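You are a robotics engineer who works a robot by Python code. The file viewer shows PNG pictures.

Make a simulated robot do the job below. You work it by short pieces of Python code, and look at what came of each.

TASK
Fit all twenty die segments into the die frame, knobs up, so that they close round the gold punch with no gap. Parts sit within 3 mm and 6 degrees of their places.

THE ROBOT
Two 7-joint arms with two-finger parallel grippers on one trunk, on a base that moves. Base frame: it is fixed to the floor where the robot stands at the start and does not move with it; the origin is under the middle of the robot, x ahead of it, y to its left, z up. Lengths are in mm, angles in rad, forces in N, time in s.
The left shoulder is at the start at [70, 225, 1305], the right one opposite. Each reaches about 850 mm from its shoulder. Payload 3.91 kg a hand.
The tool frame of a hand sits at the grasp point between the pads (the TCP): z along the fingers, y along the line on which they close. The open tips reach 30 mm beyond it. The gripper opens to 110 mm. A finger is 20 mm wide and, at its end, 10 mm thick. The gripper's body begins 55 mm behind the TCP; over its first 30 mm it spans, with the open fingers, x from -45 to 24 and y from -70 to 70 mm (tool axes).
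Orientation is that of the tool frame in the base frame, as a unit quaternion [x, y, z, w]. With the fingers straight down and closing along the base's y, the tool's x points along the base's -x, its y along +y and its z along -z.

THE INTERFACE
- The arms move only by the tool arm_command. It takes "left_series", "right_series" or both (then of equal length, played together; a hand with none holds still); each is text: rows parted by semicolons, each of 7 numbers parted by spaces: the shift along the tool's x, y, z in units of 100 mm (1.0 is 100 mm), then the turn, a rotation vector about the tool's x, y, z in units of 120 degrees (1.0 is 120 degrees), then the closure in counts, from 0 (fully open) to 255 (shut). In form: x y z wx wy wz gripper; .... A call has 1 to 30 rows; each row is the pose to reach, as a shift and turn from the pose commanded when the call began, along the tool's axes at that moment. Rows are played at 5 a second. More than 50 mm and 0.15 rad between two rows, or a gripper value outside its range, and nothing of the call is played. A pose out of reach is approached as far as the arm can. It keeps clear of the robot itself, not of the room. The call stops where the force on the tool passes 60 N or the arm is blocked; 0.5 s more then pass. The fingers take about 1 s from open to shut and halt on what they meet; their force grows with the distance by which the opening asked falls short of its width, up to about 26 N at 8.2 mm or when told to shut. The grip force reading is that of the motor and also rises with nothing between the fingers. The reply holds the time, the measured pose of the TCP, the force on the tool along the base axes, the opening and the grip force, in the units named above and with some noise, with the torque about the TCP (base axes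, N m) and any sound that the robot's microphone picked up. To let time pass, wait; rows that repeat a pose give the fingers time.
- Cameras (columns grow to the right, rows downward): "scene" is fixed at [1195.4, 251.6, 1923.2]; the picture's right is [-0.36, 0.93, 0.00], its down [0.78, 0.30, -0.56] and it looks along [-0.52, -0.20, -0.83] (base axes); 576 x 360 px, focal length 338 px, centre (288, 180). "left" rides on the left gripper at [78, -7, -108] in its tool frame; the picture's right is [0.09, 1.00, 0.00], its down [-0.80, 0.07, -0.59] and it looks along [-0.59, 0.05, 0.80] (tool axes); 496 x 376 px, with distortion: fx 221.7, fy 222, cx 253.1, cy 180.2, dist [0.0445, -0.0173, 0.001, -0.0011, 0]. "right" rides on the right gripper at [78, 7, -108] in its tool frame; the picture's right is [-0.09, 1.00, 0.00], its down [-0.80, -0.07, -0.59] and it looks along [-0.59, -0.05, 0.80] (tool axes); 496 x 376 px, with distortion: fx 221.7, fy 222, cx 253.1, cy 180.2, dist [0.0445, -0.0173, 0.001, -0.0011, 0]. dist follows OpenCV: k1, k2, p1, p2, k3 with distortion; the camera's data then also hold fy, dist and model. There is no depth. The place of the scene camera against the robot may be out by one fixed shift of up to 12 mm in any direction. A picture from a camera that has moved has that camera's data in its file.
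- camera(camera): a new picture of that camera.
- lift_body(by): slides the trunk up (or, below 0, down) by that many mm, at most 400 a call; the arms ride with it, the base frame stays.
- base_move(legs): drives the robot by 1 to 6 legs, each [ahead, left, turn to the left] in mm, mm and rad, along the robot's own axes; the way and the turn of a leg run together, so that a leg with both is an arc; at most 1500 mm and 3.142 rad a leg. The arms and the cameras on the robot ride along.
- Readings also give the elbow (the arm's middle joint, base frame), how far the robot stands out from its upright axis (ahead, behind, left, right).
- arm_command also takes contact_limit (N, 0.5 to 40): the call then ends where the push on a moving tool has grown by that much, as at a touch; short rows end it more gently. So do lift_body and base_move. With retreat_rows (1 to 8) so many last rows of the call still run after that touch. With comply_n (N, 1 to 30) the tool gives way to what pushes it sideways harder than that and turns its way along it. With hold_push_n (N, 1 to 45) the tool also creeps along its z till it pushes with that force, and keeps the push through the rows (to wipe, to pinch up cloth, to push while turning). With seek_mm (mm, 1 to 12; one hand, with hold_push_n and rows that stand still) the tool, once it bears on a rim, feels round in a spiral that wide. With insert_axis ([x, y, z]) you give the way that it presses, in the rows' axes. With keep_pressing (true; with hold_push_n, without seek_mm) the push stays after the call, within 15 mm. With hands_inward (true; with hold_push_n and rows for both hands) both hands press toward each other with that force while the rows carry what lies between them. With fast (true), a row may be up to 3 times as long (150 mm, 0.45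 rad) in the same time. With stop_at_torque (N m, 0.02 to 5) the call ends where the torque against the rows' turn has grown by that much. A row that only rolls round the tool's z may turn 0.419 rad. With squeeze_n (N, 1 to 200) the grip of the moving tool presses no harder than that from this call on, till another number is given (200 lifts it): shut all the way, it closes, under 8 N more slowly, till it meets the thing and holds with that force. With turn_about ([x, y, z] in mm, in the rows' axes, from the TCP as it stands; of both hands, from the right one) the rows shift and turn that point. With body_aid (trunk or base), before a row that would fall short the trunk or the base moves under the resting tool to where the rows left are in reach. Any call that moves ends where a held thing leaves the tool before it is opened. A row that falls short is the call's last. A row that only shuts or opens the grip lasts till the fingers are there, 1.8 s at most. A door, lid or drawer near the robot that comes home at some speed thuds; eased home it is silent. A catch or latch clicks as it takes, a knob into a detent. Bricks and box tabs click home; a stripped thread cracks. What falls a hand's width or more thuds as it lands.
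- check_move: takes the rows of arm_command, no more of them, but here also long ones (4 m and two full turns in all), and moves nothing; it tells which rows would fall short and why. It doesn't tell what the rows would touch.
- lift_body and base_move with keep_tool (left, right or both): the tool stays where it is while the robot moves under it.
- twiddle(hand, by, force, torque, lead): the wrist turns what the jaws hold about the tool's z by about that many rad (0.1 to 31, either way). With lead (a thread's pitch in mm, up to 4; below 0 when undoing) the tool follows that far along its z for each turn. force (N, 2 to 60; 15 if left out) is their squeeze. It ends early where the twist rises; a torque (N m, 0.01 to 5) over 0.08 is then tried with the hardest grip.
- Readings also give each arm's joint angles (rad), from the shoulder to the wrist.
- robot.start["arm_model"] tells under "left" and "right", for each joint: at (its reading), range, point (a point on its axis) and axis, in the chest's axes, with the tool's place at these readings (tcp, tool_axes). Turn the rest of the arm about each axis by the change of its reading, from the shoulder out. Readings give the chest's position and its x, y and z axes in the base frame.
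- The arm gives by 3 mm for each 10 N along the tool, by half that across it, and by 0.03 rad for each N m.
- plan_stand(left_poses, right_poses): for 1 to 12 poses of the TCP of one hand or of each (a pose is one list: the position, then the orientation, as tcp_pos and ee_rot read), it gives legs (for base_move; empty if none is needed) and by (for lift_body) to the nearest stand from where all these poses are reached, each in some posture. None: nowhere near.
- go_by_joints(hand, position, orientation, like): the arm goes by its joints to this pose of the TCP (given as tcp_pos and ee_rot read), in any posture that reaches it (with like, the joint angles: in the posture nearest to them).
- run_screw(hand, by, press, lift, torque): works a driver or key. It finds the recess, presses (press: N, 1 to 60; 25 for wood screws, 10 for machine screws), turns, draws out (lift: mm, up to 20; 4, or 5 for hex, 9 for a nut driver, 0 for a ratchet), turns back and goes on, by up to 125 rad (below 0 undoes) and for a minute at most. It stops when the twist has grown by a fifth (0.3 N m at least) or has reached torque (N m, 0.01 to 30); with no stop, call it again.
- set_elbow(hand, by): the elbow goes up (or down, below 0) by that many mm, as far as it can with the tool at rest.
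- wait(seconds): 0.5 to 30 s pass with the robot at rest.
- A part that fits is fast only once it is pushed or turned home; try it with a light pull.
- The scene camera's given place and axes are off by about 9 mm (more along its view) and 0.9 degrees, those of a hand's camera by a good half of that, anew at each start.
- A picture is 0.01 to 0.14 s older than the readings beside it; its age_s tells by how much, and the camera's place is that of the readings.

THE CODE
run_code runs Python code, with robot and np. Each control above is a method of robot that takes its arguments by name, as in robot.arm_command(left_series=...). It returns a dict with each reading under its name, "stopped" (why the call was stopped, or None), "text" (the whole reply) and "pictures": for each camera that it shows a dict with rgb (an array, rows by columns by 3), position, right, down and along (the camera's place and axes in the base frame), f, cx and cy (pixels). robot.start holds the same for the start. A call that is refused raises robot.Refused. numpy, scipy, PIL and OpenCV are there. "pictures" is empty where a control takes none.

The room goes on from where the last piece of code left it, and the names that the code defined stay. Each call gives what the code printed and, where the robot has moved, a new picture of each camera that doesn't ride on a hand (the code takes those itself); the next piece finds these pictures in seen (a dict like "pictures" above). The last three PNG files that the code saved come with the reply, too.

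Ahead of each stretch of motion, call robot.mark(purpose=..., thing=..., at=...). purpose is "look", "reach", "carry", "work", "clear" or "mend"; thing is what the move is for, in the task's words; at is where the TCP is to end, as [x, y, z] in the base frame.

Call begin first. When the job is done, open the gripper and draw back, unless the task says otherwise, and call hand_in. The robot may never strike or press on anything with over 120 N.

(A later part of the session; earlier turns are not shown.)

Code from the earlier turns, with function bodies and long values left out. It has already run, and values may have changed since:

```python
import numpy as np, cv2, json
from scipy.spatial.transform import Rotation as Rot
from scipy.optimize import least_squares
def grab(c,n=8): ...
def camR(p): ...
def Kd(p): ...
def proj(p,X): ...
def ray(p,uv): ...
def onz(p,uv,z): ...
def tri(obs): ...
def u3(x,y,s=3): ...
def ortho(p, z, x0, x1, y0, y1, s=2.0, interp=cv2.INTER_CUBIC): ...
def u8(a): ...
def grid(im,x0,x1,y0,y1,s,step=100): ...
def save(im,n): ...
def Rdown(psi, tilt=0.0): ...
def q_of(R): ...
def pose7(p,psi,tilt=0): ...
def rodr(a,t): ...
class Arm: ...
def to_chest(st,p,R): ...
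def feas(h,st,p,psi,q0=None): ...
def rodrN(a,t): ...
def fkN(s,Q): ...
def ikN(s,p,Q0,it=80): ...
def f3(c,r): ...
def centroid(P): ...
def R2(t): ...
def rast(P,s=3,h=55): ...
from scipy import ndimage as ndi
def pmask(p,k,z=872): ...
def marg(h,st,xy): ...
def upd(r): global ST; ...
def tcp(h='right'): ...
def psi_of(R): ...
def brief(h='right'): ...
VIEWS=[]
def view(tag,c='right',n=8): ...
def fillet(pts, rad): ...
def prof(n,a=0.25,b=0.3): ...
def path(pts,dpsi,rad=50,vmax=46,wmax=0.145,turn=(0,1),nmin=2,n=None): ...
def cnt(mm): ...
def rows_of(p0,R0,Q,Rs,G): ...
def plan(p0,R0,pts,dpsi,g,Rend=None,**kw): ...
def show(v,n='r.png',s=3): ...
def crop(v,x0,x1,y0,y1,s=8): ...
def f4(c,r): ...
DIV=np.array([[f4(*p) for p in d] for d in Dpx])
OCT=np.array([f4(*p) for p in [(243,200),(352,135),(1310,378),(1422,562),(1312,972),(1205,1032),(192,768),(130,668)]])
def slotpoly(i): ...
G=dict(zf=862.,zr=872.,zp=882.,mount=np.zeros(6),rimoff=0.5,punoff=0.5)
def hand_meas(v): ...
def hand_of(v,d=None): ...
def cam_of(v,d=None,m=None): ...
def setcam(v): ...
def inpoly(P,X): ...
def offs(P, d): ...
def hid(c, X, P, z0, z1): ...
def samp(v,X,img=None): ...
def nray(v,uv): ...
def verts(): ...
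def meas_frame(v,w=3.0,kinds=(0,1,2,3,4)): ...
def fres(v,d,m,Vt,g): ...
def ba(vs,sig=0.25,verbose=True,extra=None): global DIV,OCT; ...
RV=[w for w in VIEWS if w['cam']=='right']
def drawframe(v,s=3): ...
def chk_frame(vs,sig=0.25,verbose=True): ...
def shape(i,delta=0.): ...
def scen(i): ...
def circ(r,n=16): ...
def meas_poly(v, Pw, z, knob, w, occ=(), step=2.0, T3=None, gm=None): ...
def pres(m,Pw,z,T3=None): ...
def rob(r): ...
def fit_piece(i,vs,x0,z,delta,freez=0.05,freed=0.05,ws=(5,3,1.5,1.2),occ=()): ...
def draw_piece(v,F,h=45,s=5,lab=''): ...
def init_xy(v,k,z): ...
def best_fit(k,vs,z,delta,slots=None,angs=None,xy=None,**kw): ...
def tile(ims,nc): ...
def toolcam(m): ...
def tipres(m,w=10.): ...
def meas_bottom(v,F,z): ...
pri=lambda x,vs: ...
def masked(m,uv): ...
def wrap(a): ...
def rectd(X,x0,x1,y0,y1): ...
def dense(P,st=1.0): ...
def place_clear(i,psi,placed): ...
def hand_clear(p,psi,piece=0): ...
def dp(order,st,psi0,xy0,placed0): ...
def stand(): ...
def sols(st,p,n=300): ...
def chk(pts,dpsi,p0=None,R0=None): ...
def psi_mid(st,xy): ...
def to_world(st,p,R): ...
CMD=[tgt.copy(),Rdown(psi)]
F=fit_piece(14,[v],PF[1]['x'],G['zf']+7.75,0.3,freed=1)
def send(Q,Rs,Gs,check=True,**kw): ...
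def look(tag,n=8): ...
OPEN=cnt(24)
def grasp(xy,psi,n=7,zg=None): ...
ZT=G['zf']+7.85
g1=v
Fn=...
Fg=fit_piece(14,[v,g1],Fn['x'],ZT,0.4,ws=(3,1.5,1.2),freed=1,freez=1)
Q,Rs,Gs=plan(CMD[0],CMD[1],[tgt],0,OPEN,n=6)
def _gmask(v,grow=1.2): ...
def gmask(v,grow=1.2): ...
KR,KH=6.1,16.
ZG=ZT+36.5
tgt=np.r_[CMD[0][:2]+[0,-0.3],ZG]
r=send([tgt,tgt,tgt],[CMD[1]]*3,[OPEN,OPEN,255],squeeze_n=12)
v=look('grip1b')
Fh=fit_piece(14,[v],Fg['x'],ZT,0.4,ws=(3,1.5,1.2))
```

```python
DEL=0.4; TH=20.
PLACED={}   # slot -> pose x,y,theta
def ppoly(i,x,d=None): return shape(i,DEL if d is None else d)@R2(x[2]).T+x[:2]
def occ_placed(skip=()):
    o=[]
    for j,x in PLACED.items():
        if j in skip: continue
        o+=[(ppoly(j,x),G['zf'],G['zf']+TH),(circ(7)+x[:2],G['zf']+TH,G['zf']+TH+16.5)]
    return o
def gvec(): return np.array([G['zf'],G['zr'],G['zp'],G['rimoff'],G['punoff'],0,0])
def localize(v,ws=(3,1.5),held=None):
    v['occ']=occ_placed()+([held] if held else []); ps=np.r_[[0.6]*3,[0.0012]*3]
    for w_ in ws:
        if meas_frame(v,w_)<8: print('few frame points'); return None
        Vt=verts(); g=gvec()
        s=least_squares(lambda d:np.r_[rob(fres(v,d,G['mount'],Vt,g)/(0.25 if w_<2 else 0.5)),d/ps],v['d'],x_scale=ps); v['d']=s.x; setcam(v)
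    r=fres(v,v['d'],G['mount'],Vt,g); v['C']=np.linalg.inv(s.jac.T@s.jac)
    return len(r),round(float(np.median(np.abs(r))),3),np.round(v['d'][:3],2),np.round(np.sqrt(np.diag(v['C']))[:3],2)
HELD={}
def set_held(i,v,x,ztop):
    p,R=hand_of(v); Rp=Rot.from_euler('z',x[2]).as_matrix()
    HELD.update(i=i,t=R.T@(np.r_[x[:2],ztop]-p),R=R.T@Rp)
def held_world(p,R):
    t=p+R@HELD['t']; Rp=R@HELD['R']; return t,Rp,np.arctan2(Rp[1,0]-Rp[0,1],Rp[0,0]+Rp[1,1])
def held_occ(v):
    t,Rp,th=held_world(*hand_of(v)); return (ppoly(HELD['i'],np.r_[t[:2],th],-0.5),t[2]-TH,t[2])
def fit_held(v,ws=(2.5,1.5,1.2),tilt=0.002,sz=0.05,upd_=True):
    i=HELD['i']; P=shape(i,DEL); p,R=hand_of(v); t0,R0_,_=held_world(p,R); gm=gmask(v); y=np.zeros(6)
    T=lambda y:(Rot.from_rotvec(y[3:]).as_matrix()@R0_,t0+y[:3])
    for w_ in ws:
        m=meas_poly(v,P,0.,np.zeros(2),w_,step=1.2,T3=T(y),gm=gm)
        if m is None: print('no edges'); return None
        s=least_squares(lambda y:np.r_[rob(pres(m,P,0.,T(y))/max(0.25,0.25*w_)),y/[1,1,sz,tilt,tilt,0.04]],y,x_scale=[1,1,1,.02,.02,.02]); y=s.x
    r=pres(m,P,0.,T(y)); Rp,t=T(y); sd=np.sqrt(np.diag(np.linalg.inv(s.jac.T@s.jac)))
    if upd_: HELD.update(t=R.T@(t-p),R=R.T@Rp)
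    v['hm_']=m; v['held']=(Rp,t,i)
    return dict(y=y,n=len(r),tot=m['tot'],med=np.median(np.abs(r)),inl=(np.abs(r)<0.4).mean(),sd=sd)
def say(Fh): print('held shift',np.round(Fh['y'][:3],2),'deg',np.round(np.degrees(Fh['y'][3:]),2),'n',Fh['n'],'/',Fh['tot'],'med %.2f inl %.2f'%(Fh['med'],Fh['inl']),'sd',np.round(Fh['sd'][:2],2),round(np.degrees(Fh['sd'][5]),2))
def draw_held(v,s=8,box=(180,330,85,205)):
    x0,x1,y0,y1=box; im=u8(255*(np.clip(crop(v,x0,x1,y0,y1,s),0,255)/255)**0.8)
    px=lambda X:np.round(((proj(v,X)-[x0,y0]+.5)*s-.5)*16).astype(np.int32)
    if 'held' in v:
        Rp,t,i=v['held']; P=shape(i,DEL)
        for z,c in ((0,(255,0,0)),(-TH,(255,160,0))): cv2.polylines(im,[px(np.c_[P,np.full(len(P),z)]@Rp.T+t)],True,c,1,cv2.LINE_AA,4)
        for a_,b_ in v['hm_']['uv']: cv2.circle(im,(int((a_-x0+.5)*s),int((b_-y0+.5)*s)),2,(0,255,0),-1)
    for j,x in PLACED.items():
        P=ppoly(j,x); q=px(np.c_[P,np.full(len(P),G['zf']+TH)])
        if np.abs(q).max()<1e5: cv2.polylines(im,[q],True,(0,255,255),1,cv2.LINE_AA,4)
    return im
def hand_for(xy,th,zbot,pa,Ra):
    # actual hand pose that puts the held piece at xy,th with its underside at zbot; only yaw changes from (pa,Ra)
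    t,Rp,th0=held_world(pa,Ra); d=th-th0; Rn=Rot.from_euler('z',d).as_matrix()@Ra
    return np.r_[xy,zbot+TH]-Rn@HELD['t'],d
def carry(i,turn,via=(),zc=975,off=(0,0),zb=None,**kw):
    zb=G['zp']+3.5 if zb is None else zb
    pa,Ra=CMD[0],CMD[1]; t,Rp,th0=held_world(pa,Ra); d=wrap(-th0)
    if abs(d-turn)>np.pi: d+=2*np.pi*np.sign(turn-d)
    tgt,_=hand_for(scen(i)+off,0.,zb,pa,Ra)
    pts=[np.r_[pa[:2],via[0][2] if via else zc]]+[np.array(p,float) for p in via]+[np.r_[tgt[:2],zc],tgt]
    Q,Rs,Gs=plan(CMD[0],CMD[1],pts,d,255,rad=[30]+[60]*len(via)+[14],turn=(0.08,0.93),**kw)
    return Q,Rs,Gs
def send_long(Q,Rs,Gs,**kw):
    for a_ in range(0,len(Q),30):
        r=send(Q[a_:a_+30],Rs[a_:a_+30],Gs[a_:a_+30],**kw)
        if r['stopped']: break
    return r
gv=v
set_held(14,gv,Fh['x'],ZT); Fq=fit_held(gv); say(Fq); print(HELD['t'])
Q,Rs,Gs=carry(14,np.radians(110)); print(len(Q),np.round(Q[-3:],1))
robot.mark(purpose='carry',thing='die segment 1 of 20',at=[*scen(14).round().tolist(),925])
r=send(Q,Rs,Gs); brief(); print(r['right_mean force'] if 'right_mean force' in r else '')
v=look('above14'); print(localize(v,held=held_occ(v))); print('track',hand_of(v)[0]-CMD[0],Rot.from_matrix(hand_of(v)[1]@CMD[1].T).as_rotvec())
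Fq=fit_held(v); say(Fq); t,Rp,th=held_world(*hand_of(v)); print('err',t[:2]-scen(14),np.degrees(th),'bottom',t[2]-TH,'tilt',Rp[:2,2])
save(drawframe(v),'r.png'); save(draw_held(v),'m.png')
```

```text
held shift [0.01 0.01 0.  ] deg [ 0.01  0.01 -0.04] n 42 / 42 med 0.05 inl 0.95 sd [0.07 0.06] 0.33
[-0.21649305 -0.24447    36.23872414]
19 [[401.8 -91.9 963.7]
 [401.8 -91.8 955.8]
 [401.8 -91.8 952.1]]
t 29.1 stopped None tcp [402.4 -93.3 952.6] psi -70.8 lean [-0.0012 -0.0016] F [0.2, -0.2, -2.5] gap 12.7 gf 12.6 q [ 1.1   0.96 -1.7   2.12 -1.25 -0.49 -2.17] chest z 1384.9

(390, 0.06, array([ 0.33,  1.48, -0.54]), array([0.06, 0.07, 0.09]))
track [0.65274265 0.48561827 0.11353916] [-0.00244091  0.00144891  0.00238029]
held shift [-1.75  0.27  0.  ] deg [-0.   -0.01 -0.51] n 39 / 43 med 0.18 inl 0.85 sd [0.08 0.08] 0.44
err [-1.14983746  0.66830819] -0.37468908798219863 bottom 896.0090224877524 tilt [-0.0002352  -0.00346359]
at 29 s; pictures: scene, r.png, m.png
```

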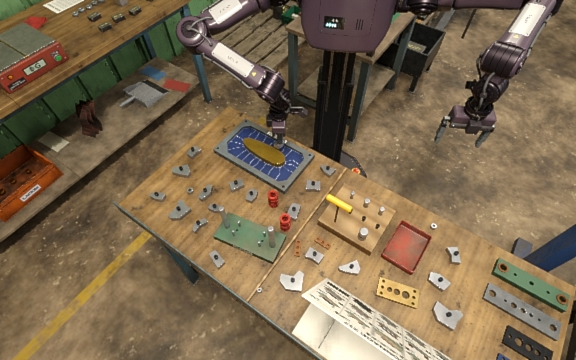

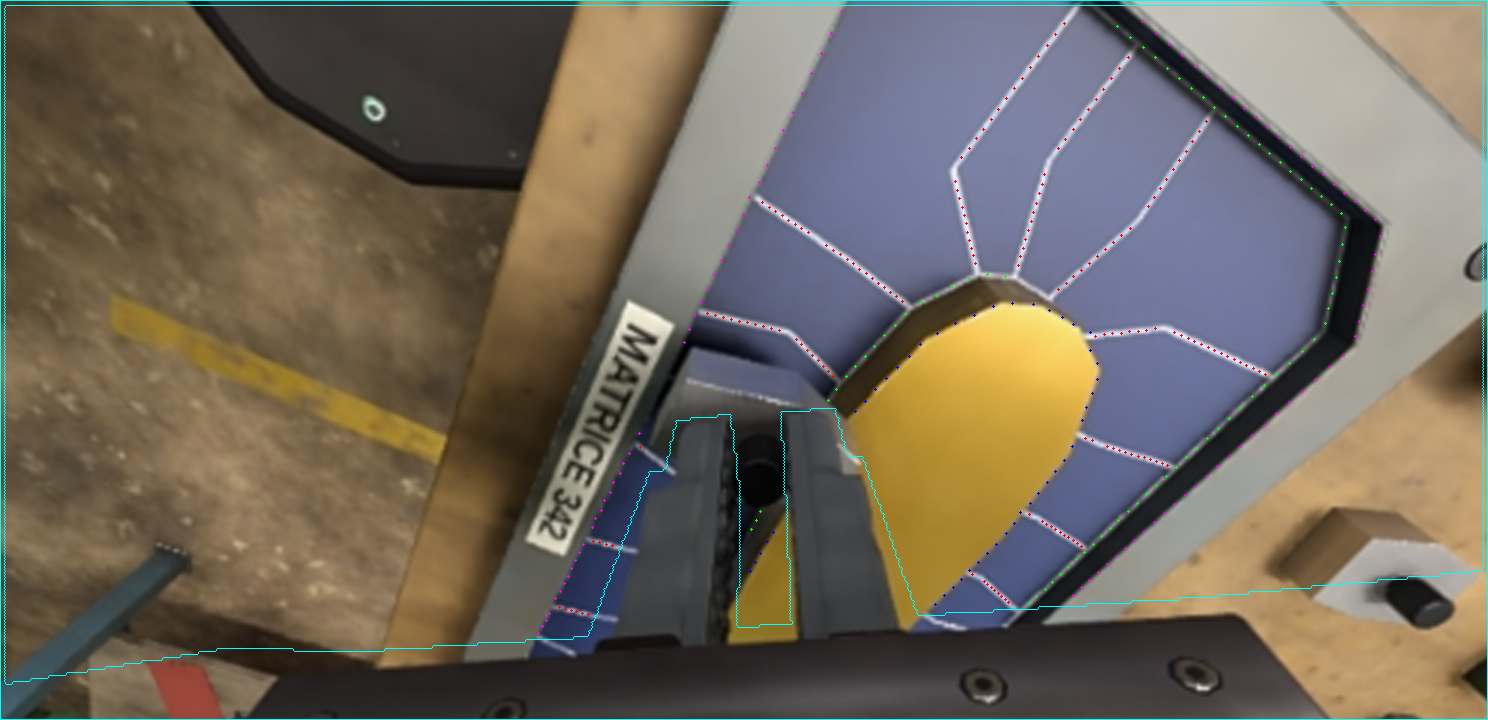

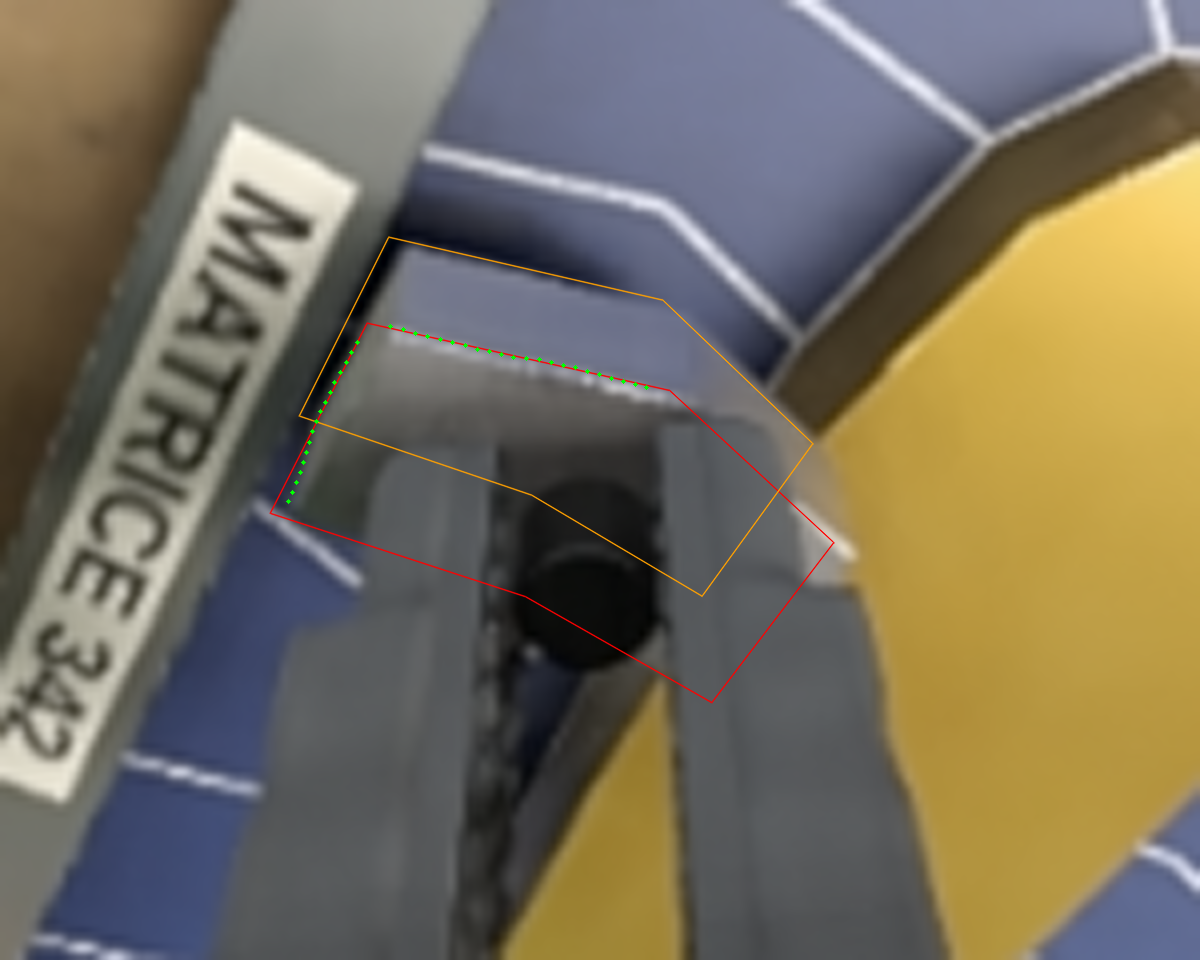

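```python
def meas_prism(v,P,T3,w,gm,occ=(),step=1.2,h=None,skip=(),bottom=True):
    h=TH if h is None else h
    Rw,tw=T3; vv=dict(v); vv['position']=Rw.T@(v['position']-tw); vv['right'],vv['down'],vv['along']=(Rw.T@camR(v)).T; c=vv['position']
    x,y=P.T; sg=np.sign((x*np.roll(y,-1)-np.roll(x,-1)*y).sum()); A=[]
    for j in range(len(P)):
        pa,pb=P[j],P[(j+1)%len(P)]; Ln=np.linalg.norm(pb-pa); e=(pb-pa)/Ln; n=sg*np.array([e[1],-e[0]])
        if Ln<4 or j in skip: continue
        f=(c[:2]-pa)@n/c[2]   # >0: side face is seen
        for z in ((0,-h) if (f>0.13 and bottom) else (0,)):
            if 0.02<f<=0.13: continue
            for t in np.linspace(1.5,Ln-1.5,max(2,int(Ln/step))): A.append((j,*(pa+e*t),z,*n,f))
    if not A: return None
    A=np.array(A); X=A[:,1:4]; N=np.c_[A[:,4:6],np.zeros(len(A))]; E=np.c_[N[:,1],-N[:,0],N[:,2]]
    uv0=proj(vv,X); dn=proj(vv,X+N)-uv0; de=proj(vv,X+E)-uv0; de/=np.linalg.norm(de,axis=1,keepdims=True)+1e-9
    ppm=np.maximum(np.abs(dn[:,0]*de[:,1]-dn[:,1]*de[:,0]),1e-3)
    W=np.maximum(w*ppm,1.0); T=np.linspace(-1,1,41)[None]*(W[:,None]+1.5)
    XX=X[:,None]+N[:,None]*(T/ppm[:,None])[...,None]
    I,uv=samp(vv,XX); I=(I+samp(vv,XX+E[:,None]*0.7)[0]+samp(vv,XX-E[:,None]*0.7)[0])/3
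    bad=masked(gm,uv[:,8:-8]).any(1)|(ppm<0.2)
    Xe=X[:,None]+N[:,None]*(np.array([-2,0,2.])[None]/ppm[:,None])[...,None]
    bad|=hid(c,Xe,circ(KR+1),3.,KH+1).any(1)
    bad|=(X[:,2]<0)&hid(c,X+N*0.3,P,-h+1,0)
    if len(occ):
        Xw=Xe@Rw.T+tw
        for Po,z0,z1 in occ: bad|=hid(v['position'],Xw,Po,z0,z1).any(1)
    res=[]
    for j in np.nonzero(~bad)[0]:
        t=T[j]; dt=t[1]-t[0]; inn=np.abs(t)<=W[j]
        g=ndi.gaussian_filter1d(I[j],0.5/dt,order=1,axis=0,mode='nearest')/dt; s=np.linalg.norm(g,axis=1)
        pk=[k for k in range(1,40) if inn[k] and s[k]>=s[k-1] and s[k]>s[k+1] and s[k]>9]
        if not pk: continue
        k=max(pk,key=lambda k:s[k]); o=t[k]+dt*0.5*(s[k-1]-s[k+1])/(s[k-1]-2*s[k]+s[k+1])
        # a bright bevel line gives two opposite slopes: take their middle
        for k2 in pk:
            if k2!=k and g[k2]@g[k]<0 and s[k2]>0.4*s[k] and abs(t[k2]-t[k])<2.6:
                o=(o*s[k]+t[k2]*s[k2])/(s[k]+s[k2]); break
        res.append((A[j,0],ppm[j],s[k],*(X[j]+N[j]*o/ppm[j]),A[j,6]))
    if not res: return None
    res=np.array(res); uv=proj(vv,res[:,3:6])
    return dict(j=res[:,0].astype(int),ppm=res[:,1],s=res[:,2],z=res[:,5],f=res[:,6],uv=uv,r=ray(v,uv),c=np.array(v['position']),tot=int((~bad).sum()))
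def edge_report(m,P,T3):
    r=pres(m,P,m['z'],T3)/m['ppm']; out=[]
    for j,z in sorted(set(zip(m['j'].tolist(),m['z'].tolist()))):
        k=(m['j']==j)&(m['z']==z); out.append('e%d%s n%d f%.2f %+.2f(%.2f) s%d'%(j,'b' if z<0 else 't',k.sum(),m['f'][k][0],np.median(r[k]),r[k].std(),np.median(m['s'][k])))
    return ' | '.join(out)
def fit_held(v,ws=(1.3,1.0),tilt=0.002,sz=0.05,upd_=True,sxy=1.0,sth=0.03,occ=()):
    i=HELD['i']; P=shape(i,DEL); p,R=hand_of(v); t0,R0_,_=held_world(p,R); gm=gmask(v); y=np.zeros(6)
    T=lambda y:(Rot.from_rotvec(y[3:]).as_matrix()@R0_,t0+y[:3])
    for n_,w_ in enumerate(ws):
        m=meas_prism(v,P,T(y),w_,gm,occ=occ)
        if m is None: print('no edges'); return None
        if n_==0: rep0=edge_report(m,P,T(y))
        wt=np.minimum(1,m['s']/30)*np.where(m['z']<0,0.6,1)
        s=least_squares(lambda y:np.r_[wt*rob(pres(m,P,m['z'],T(y))/max(0.3,0.25*w_)),y/[sxy,sxy,sz,tilt,tilt,sth]],y,x_scale=[1,1,1,.02,.02,.02]); y=s.x
    r=pres(m,P,m['z'],T(y)); Rp,t=T(y); sd=np.sqrt(np.diag(np.linalg.inv(s.jac.T@s.jac)))
    if upd_: HELD.update(t=R.T@(t-p),R=R.T@Rp)
    v['hm_']=m; v['held']=(Rp,t,i) if upd_ else (R0_,t0,i)
    return dict(y=y,n=len(r),tot=m['tot'],med=np.median(np.abs(r)),inl=(np.abs(r)<0.4).mean(),sd=sd,rep0=rep0,rep=edge_report(m,P,T(y)))
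set_held(14,gv,Fh['x'],ZT); Fq=fit_held(gv); say(Fq); print(Fq['rep0']); print(Fq['rep']); print(HELD['t'])
Fq=fit_held(v,upd_=False); say(Fq); print(Fq['rep0']); print(Fq['rep'])
t,Rp,th=held_world(*hand_of(v)); print('err',t[:2]-scen(14),np.degrees(th),'bottom',t[2]-TH,'tilt',Rp[:2,2])
save(np.vstack([draw_held(gv,box=(195,315,100,190),s=10),draw_held(v,box=(195,315,100,190),s=10)]),'m.png')
# true size: silhouette edges in the close bench views
for w,x in ((VIEWS[8],F['x']),(g1,Fn['x']),(VIEWS[10],Fg['x'])):
    T3=(Rot.from_euler('z',x[2]).as_matrix(),np.r_[x[:2],ZT]); m=meas_prism(w,shape(14,0.),T3,1.3,gmask(w)); print(w['tag'],edge_report(m,shape(14,0.),T3))
```

```text
held shift [0.04 0.29 0.  ] deg [ 0.03  0.07 -0.11] n 60 / 60 med 0.13 inl 0.90 sd [0.14 0.26] 0.36
e1t n3 f-0.59 +0.29(0.08) s37 | e3b n22 f0.45 -0.29(0.13) s36 | e3t n22 f0.45 +0.04(0.07) s37 | e4b n14 f0.30 -0.24(0.08) s32
e1t n3 f-0.59 +0.21(0.08) s39 | e3b n22 f0.45 -0.23(0.12) s35 | e3t n22 f0.45 +0.06(0.06) s38 | e4b n13 f0.30 -0.01(0.07) s33
[-0.18641372 -0.52083124 36.24097355]
held shift [ 1.13 -0.45  0.  ] deg [ 0.07 -0.   -1.22] n 58 / 60 med 0.11 inl 0.97 sd [0.3  0.07] 0.37
e1t n3 f-0.59 +0.64(0.36) s84 | e3b n22 f0.45 -0.08(0.19) s79 | e3t n22 f0.45 -0.34(0.19) s50 | e4b n13 f0.30 +0.14(0.12) s41
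e1t n1 f-0.59 +0.73(0.00) s86 | e3b n22 f0.45 +0.15(0.07) s78 | e3t n22 f0.45 -0.04(0.13) s55 | e4b n13 f0.30 +0.04(0.05) s40
err [0.33009166 0.33442548] 0.07323684343484585 bottom 896.0072831696563 tilt [-0.00012844 -0.00242119]
hov1 e0t n12 f-0.25 -0.17(0.27) s22 | e1t n19 f-0.29 -0.17(0.08) s74 | e3b n22 f0.20 -0.43(0.07) s35 | e3t n22 f0.20 -0.57(0.07) s81 | e5t n18 f-0.31 -0.11(0.06) s73
grip1 e0t n16 f-0.19 -0.28(0.12) s41 | e1t n20 f-0.21 -0.36(0.07) s95 | e2t n18 f-0.09 -0.18(0.07) s102 | e4t n18 f-0.01 -0.62(0.03) s77 | e5t n18 f-0.25 -0.09(0.06) s101
hov1b e0t n10 f-0.45 -0.06(0.13) s46 | e1t n10 f-0.50 -0.28(0.13) s40 | e3b n22 f0.37 -0.54(0.06) s40 | e3t n22 f0.37 -0.41(0.07) s56 | e4b n18 f0.25 -0.39(0.07) s34 | e4t n14 f0.25 -0.40(0.02) s66
at 29 s; pictures: m.png
```

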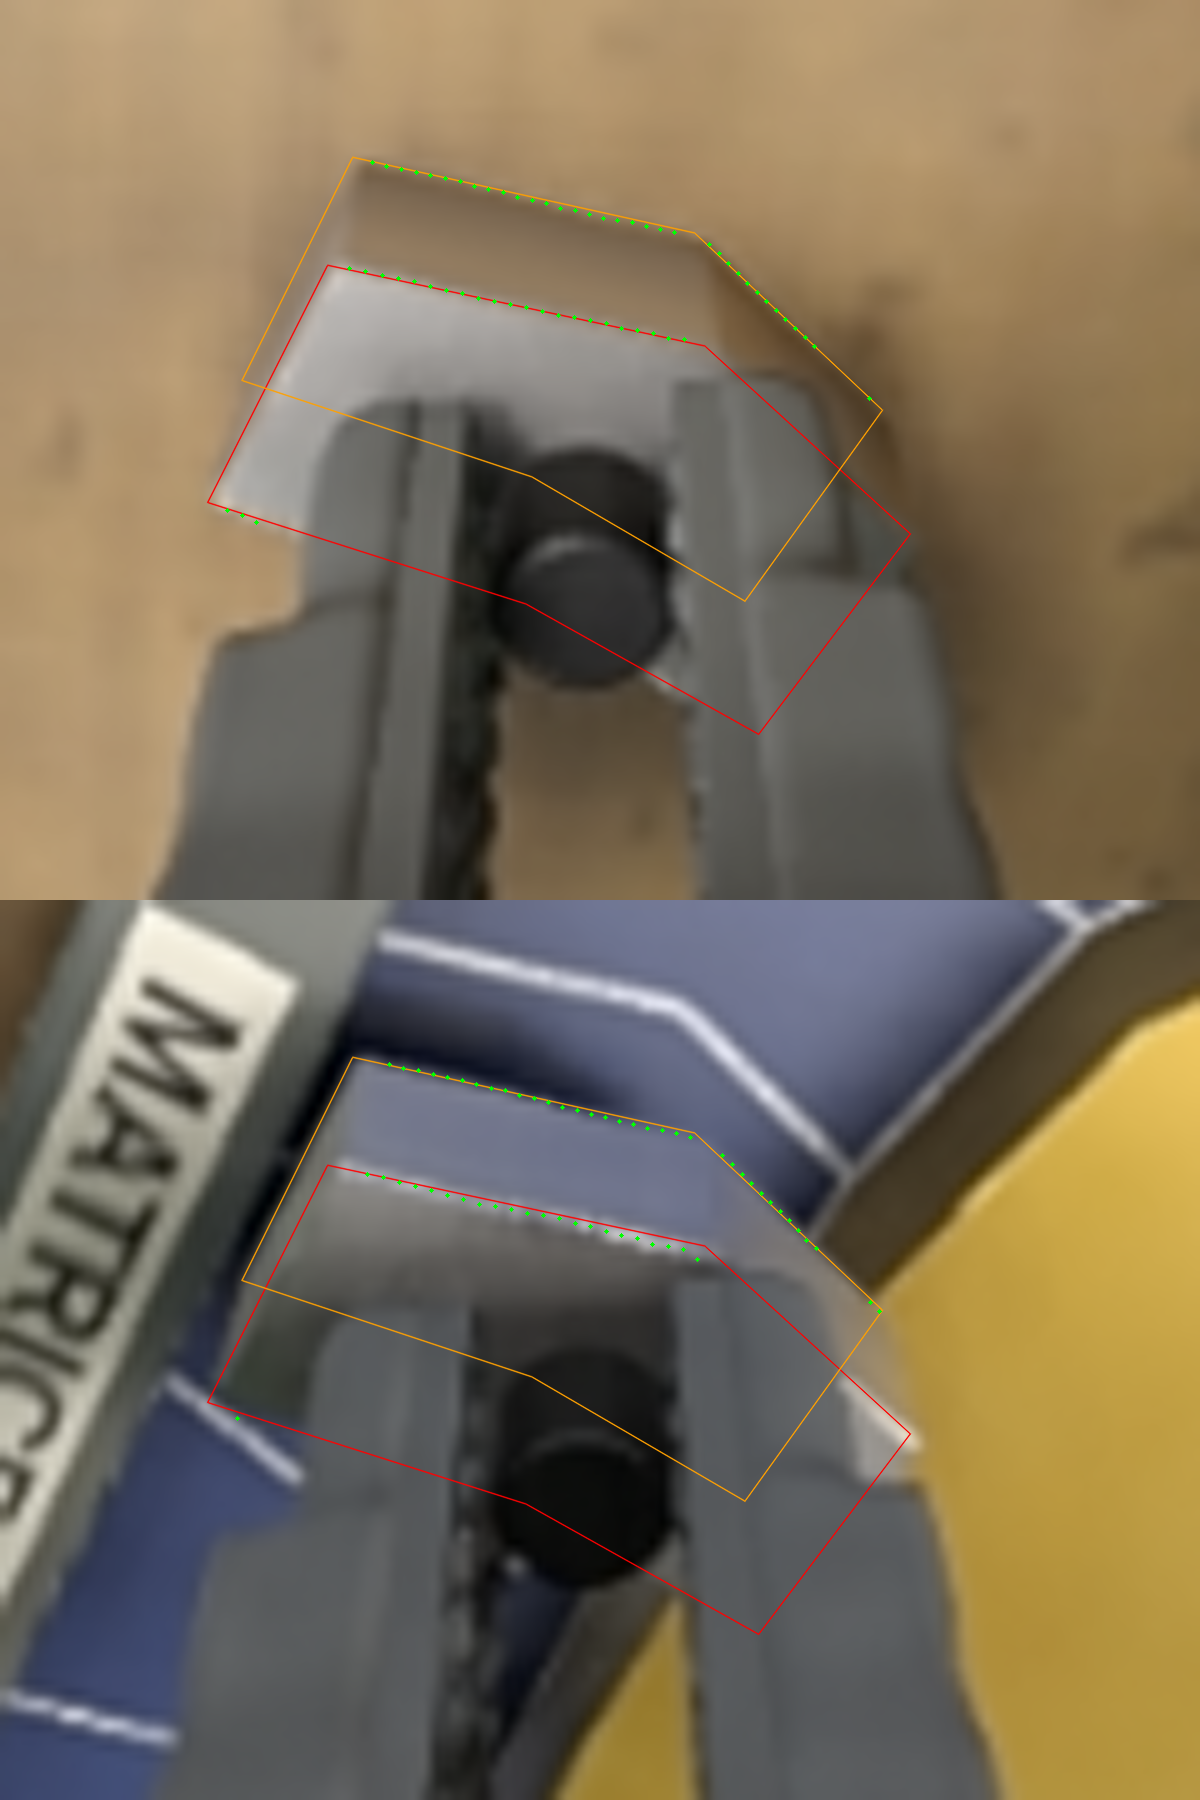

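```python
DEL=0.3
def ebias(m): return np.where(m['z']<0,-0.2,np.where(m['f']>0,-0.15,0.05))*m['ppm']
def fit_held(v,ws=(1.3,1.0),tilt=0.002,sz=0.05,upd_=True,sx=0.4,sy=0.12,sth=0.03,occ=()):
    i=HELD['i']; P=shape(i,DEL); p,R=hand_of(v); t0,R0_,_=held_world(p,R); gm=gmask(v); y=np.zeros(6)
    T=lambda y:(Rot.from_rotvec(y[3:]).as_matrix()@R0_,t0+y[:3])
    for n_,w_ in enumerate(ws):
        m=meas_prism(v,P,T(y),w_,gm,occ=occ)
        if m is None: print('no edges'); return None
        if n_==0: rep0=edge_report(m,P,T(y))
        wt=np.minimum(1,m['s']/30)*np.where(m['z']<0,0.7,1); eb=ebias(m)
        key=m['j']*2+(m['z']<0); ks,ki=np.unique(key,return_inverse=True)
        f=lambda u:np.r_[wt*rob((pres(m,P,m['z'],T(u[:6]))-eb-u[6:][ki])/max(0.25,0.2*w_)),(R.T@u[:3])/[sx,sy,sz],u[3:6]/[tilt,tilt,sth],u[6:]/0.18]
        s=least_squares(f,np.r_[y,np.zeros(len(ks))],x_scale=np.r_[1,1,1,.02,.02,.02,np.ones(len(ks))]); y=s.x[:6]
    r=pres(m,P,m['z'],T(y))-eb; Rp,t=T(y); sd=np.sqrt(np.diag(np.linalg.inv(s.jac.T@s.jac)))
    if upd_: HELD.update(t=R.T@(t-p),R=R.T@Rp)
    v['hm_']=m; v['held']=(Rp,t,i)
    return dict(y=np.r_[R.T@y[:3],y[3:]],n=len(r),tot=m['tot'],med=np.median(np.abs(r)),inl=(np.abs(r)<0.4).mean(),sd=sd,rep0=rep0,rep=edge_report(m,P,T(y)))
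def sdist(P,X):
    a_=P[None];b_=np.roll(P,-1,0)[None]; e=b_-a_; t=np.clip(((X[:,None]-a_)*e).sum(2)/(e*e).sum(2),0,1)
    d=np.linalg.norm(X[:,None]-a_-t[...,None]*e,axis=2).min(1); return np.where(inpoly(P,X),-d,d)
def gap(P,O): return min(sdist(O,P).min(),sdist(P,O).min())
def clear(i,x,rim):
    P=ppoly(i,x); out={'punch':gap(P,offs(DIV[:,2],-0.1))}
    for j in ((i-1)%20,(i+1)%20):
        if j in PLACED: out[j]=gap(P,ppoly(j,PLACED[j]))
    if rim: out['rim']=(-sdist(offs(OCT,0.4),P)).min()
    return out
from scipy.optimize import minimize
def best_pose(i,rim,cap,lam):
    x0=np.r_[scen(i),0.]; sc=np.array([1,1,1/30])
    def f(u):
        c=np.array(list(clear(i,x0+u*sc,rim).values())); return 0.15*np.log(np.exp(-c/0.15).sum()+np.exp(-cap/0.15))+lam*(u*u*[1,1,2]).sum()
    s=minimize(f,np.zeros(3),method='Nelder-Mead',options=dict(initial_simplex=np.vstack([np.zeros(3),np.eye(3)*0.5]),xatol=0.01,fatol=1e-3)); return x0+s.x*sc
def rd(c): return {k:round(float(x),2) for k,x in c.items()}
def funnel(i):
    x1=best_pose(i,False,1.5,0.03); x2=best_pose(i,True,0.8,0.1); x3=best_pose(i,True,0.45,1.0)
    for x,rim in ((x1,0),(x2,1),(x3,1)): print('  funnel',np.round(x[:2]-scen(i),2),round(np.degrees(x[2]),2),rd(clear(i,x,rim)))
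    return x1,x2,x3
def cmd_for(v,x,zb):
    # command that brings the held piece to x with underside zb, from the pose seen in view v
    pa,Ra=hand_of(v); pc,Rc=v['cmd']; p,d=hand_for(x[:2],psi_wrap(x[2],held_world(pa,Ra)[2]),zb,pa,Ra)
    return pc+(p-pa),Rot.from_euler('z',d).as_matrix()@Rc
def psi_wrap(a_,ref): return ref+wrap(a_-ref)
def insert(v,X,lim=4.0,dz=0.2):
    x1,x2,x3=X; zf=G['zf']; zb=held_world(*hand_of(v))[0][2]-TH; h=zb-zf
    prof_=[(h-0.6,x1),(min(h-1.2,25.2),x1),(23.4,x1),(21.4,x1),(19.4,x1),(17,x1),(14.3,x2),(12.4,x2),(10.4,x2),(8,x2),(4.8,x3),(2,x3),(0.5,x3),(-dz,x3),(-dz,x3)]
    prof_=[(a_,b_) for n_,(a_,b_) in enumerate(prof_) if a_<h]
    C=[cmd_for(v,x,zf+a_) for a_,x in prof_]
    return send([c[0] for c in C],[c[1] for c in C],[255]*len(C),contact_limit=lim)
def status(v):
    t,Rp,th=held_world(*hand_of(v)); i=HELD['i']; x=np.r_[t[:2],th]
    print('piece off',np.round(t[:2]-scen(i),2),'deg %.2f'%np.degrees(th),'underside above floor %.2f'%(t[2]-TH-G['zf']),'tilt',np.round(Rp[:2,2],4),rd(clear(i,x,True)),'| track',np.round(hand_of(v)[0]-v['cmd'][0],2),np.round(Rot.from_matrix(hand_of(v)[1]@v['cmd'][1].T).as_rotvec()*1000,1))
    return x
set_held(14,gv,Fh['x'],ZT); Fq=fit_held(gv,sy=0.2); say(Fq); print(HELD['t'])
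Fq=fit_held(v); say(Fq); print(Fq['rep']); status(v)
X=funnel(14)
r=insert(v,X); brief(); print(r.get('right_mean force'))
va=v; v=look('in14'); print(localize(v,held=held_occ(v))); Fq=fit_held(v); say(Fq); print(Fq['rep']); x=status(v)
save(draw_held(v),'m.png')
```

```text
held shift [-0.12 -0.01 -0.  ] deg [ 0.01  0.02 -0.44] n 61 / 61 med 0.14 inl 0.98 sd [0.13 0.17] 0.27
[-0.34592214 -0.24300137 36.23844398]
held shift [-0.23  0.06 -0.  ] deg [ 0.05 -0.02 -0.79] n 59 / 60 med 0.20 inl 0.81 sd [0.13 0.1 ] 0.27
e1t n2 f-0.59 +0.65(0.20) s87 | e3b n22 f0.45 -0.14(0.07) s78 | e3t n22 f0.45 -0.31(0.09) s53 | e4b n13 f0.30 +0.13(0.05) s39
piece off [0.78 0.08] deg -1.05 underside above floor 27.31 tilt [-0.0005 -0.0041] {'punch': -0.5, 'rim': 1.18} | track [0.65 0.49 0.11] [-2.4  1.4  2.4]
  funnel [-1.4   0.41] -0.0 {'punch': 1.86}
  funnel [-0.14  0.07] 0.0 {'punch': 0.55, 'rim': 0.55}
  funnel [-0.09  0.03] 0.0 {'punch': 0.49, 'rim': 0.61}
t 32.3 stopped None tcp [401.3 -92.9 924.2] psi -70.0 lean [ 0.0005 -0.0028] F [2.3, 0.8, -0.8] gap 12.7 gf 12.6 q [ 1.05  0.94 -1.73  2.06 -1.17 -0.54 -2.25] chest z 1385.0
None
(314, 0.075, array([-0.1 ,  0.45,  0.08]), array([0.05, 0.06, 0.1 ]))
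held shift [-0.01  0.08 -0.  ] deg [ 0.03 -0.03 -1.73] n 59 / 60 med 0.28 inl 0.64 sd [0.13 0.11] 0.33
e1t n3 f-0.59 +0.84(0.02) s27 | e3b n22 f0.45 -0.28(0.21) s90 | e3t n22 f0.45 -0.19(0.26) s52 | e4b n12 f0.30 +0.24(0.14) s85
piece off [-0.52 -0.54] deg -1.91 underside above floor -0.79 tilt [-0.0027 -0.0041] {'punch': 0.45, 'rim': -0.12} | track [ 0.07 -0.08 -0.47] [-3.  -0.3 -0.8]
at 32 s; pictures: scene, m.png
```

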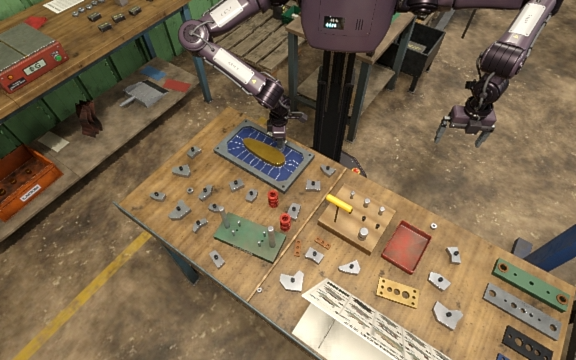

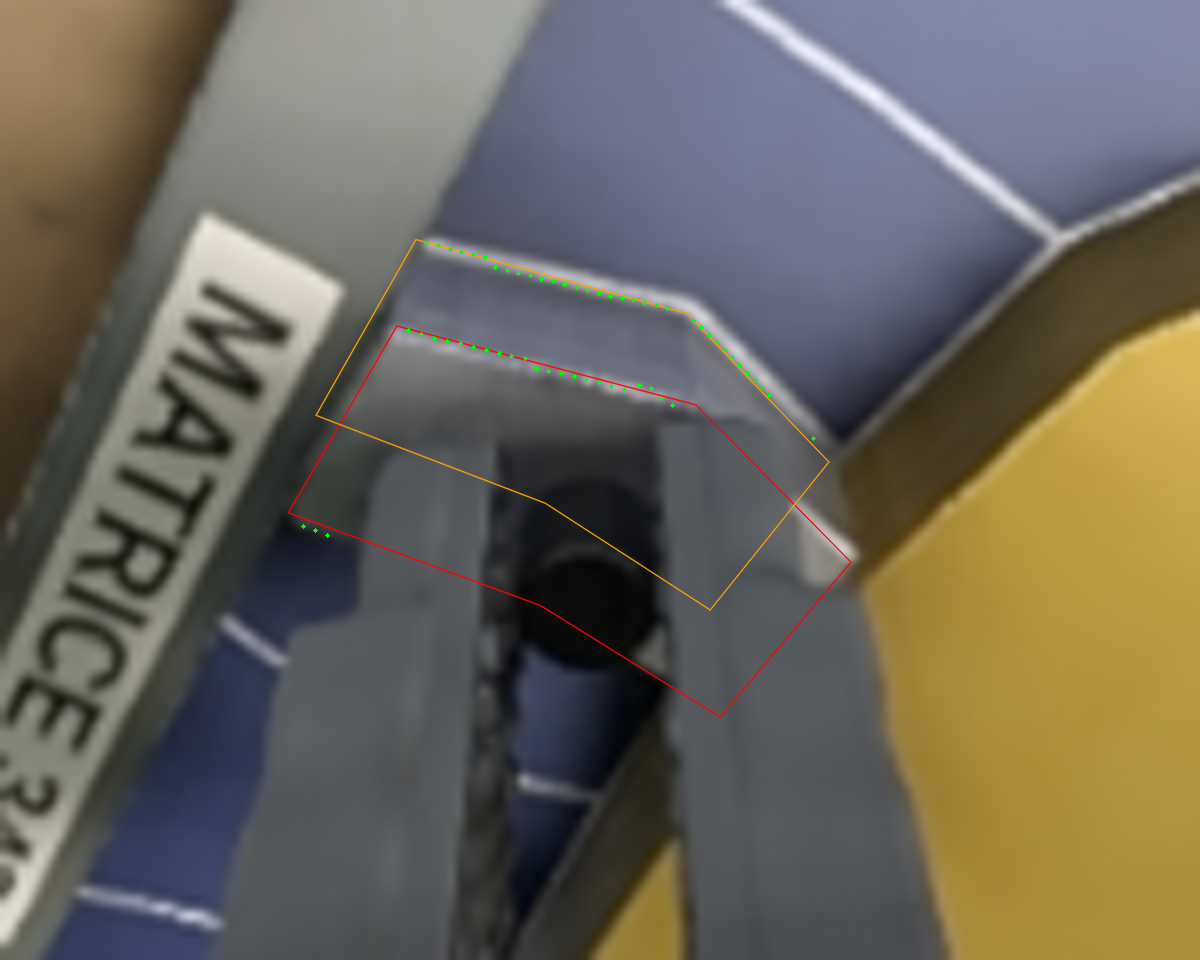

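```python
tgt=CMD[0]+[0.35,0.45,0.3]; Rn=Rot.from_euler('z',np.radians(1.4)).as_matrix()@CMD[1]
r=send([tgt,tgt],[Rn]*2,[255]*2); brief(); print(r.get('right_mean force'))
vb=v; v=look('in14b'); print(localize(v,held=held_occ(v))); Fq=fit_held(v,upd_=False); say(Fq); print(Fq['rep']); x=status(v)
print('moved',hand_of(v)[0]-hand_of(vb)[0],np.degrees(psi_of(hand_of(v)[1])-psi_of(hand_of(vb)[1])))
save(np.vstack([u8(255*(np.clip(crop(w,195,315,100,165,12),0,255)/255)**0.8) for w in (vb,v)]),'m.png')
```

```text
t 32.8 stopped None tcp [401.5 -92.4 924.1] psi -68.6 lean [ 0.0033 -0.0023] F [2.0, -1.3, -1.5] gap 12.7 gf 13.1 q [ 1.05  0.93 -1.73  2.05 -1.17 -0.54 -2.27] chest z 1385.0
None
(316, 0.079, array([-0.29,  0.94, -0.16]), array([0.05, 0.06, 0.09]))
held shift [ 0.39  0.08 -0.  ] deg [ 0.03 -0.01  1.3 ] n 60 / 60 med 0.19 inl 0.77 sd [0.13 0.1 ] 0.34
e1t n3 f-0.59 +0.65(0.03) s26 | e3b n22 f0.45 -0.17(0.07) s90 | e3t n22 f0.45 -0.20(0.33) s49 | e4b n13 f0.29 +0.06(0.17) s91
piece off [-0.26 -0.12] deg -0.72 underside above floor -0.84 tilt [-0.0039 -0.0028] {'punch': 0.49, 'rim': 0.31} | track [-0.07 -0.06 -0.83] [-4.4 -1.7 -4.5]
moved [ 0.2049664   0.46198668 -0.05735965] 1.18460037096463
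at 33 s; pictures: scene, m.png
```

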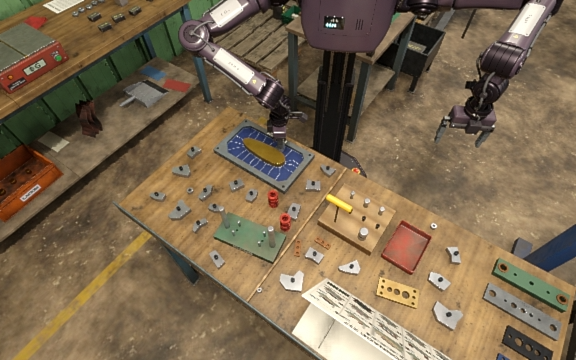

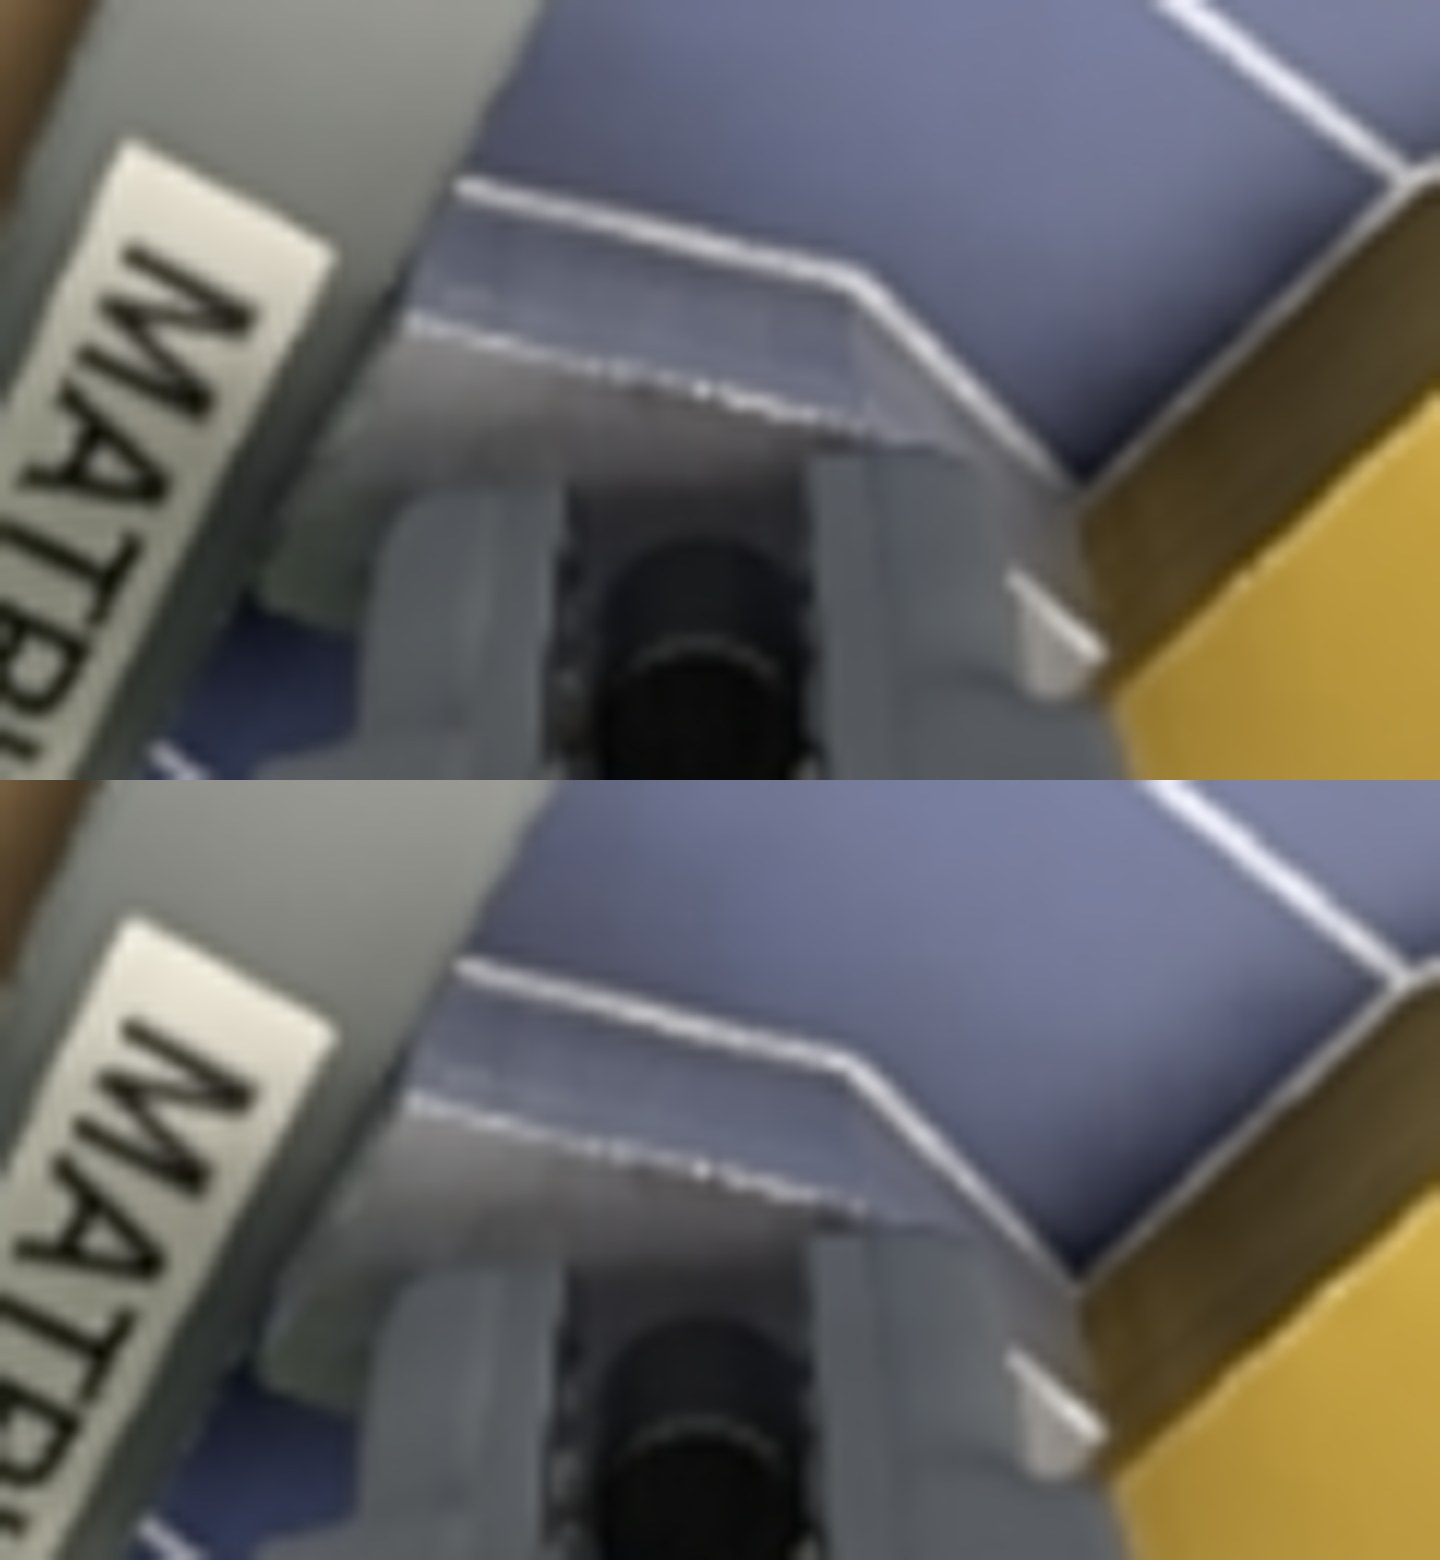

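```python
REL=cnt(19.5)
vin=v; xin=x.copy(); held_in=dict(HELD)
robot.mark(purpose='clear',thing='die segment 1 of 20',at=[430,-97,975])
Q,Rs,Gs=plan(CMD[0],CMD[1],[CMD[0]+[0,0,34],np.r_[CMD[0][:2]+[30,-25],978]],0,REL,rad=14,n=5)
r=send(np.vstack([CMD[0],Q]),[CMD[1]]+Rs,np.r_[REL,REL,REL,OPEN,OPEN,OPEN]); brief()
PLACED[14]=np.r_[scen(14),0.]
v=look('after14'); print(localize(v)); print('track',hand_of(v)[0]-CMD[0])
def fit_placed(j,vs,ws=(1.5,1.0),x0=None,s0=(1.0,0.03),freez=0.02,z=None):
    x0=PLACED[j].copy() if x0 is None else x0; z=G['zf']+TH+DZP if z is None else z; P=shape(j,DEL); y=np.zeros(4); n=len(P)
    T=lambda y:(Rot.from_euler('z',x0[2]+y[2]).as_matrix(),np.r_[x0[:2]+y[:2],z+y[3]])
    skip=[n-1]+([0,1] if (j-1)%20 in PLACED else [])+([n-3,n-2] if (j+1)%20 in PLACED else [])
    for w_ in ws:
        ms=[]
        for v in vs:
            occ=occ_placed(skip=(j,))+[(DIV[:,2],G['zf'],G['zp'])]+([v['hocc']] if 'hocc' in v else [])
            m=meas_prism(v,P,T(y),w_,gmask(v),occ=occ,skip=skip,bottom=False)
            if m is not None: ms.append(m)
        if not ms: return None
        keys=[np.unique(m['j'],return_inverse=True) for m in ms]; o=np.r_[0,np.cumsum([len(k[0]) for k in keys])]
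        f=lambda u:np.r_[np.concatenate([np.minimum(1,m['s']/30)*rob((pres(m,P,0.,T(u[:4]))-ebias(m)-u[4+o[q]:4+o[q+1]][keys[q][1]])/0.25) for q,m in enumerate(ms)]),u[:4]/[s0[0],s0[0],s0[1],freez],u[4:]/0.18]
        s=least_squares(f,np.r_[y,np.zeros(o[-1])],x_scale=np.r_[1,1,.02,1,np.ones(o[-1])]); y=s.x[:4]
    sd=np.sqrt(np.diag(np.linalg.inv(s.jac.T@s.jac)))[:4]
    return dict(x=x0+y[:3],dz=y[3],sd=sd,rep=[edge_report(m,P,T(y)) for m in ms],n=sum(len(m['j']) for m in ms))
DZP=-0.5
Fp=fit_placed(14,[v]); print(Fp['x'][:2]-scen(14),np.degrees(Fp['x'][2]),Fp['sd'],Fp['rep'])
PLACED[14]=Fp['x']
save(draw_held(v,box=(180,330,40,160)),'m.png')
```

```text
t 34.6 stopped None tcp [ 432.4 -115.4  977.9] psi -68.5 lean [ 0.0005 -0.0028] F [0.5, -0.5, 0.2] gap 24.5 gf 0.1 q [ 1.16  1.04 -1.65  2.12 -1.3  -0.4  -2.28] chest z 1385.0
(367, 0.054, array([-0.68, -0.37, -0.39]), array([0.09, 0.09, 0.08]))
track [ 0.30701645  1.44301006 -0.40602933]
[0.08084751 0.51976653] 1.4160189079983174 [0.13250001 0.08130353 0.00338463 0.01999683] ['e0t n14 f-0.32 +0.17(0.06) s96 | e1t n15 f-0.32 +0.03(0.05) s78 | e2t n17 f-0.10 -0.00(0.08) s80 | e3t n22 f0.20 -0.07(0.06) s104 | e4t n18 f0.18 -0.19(0.05) s114']
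at 35 s; pictures: scene, m.png
```

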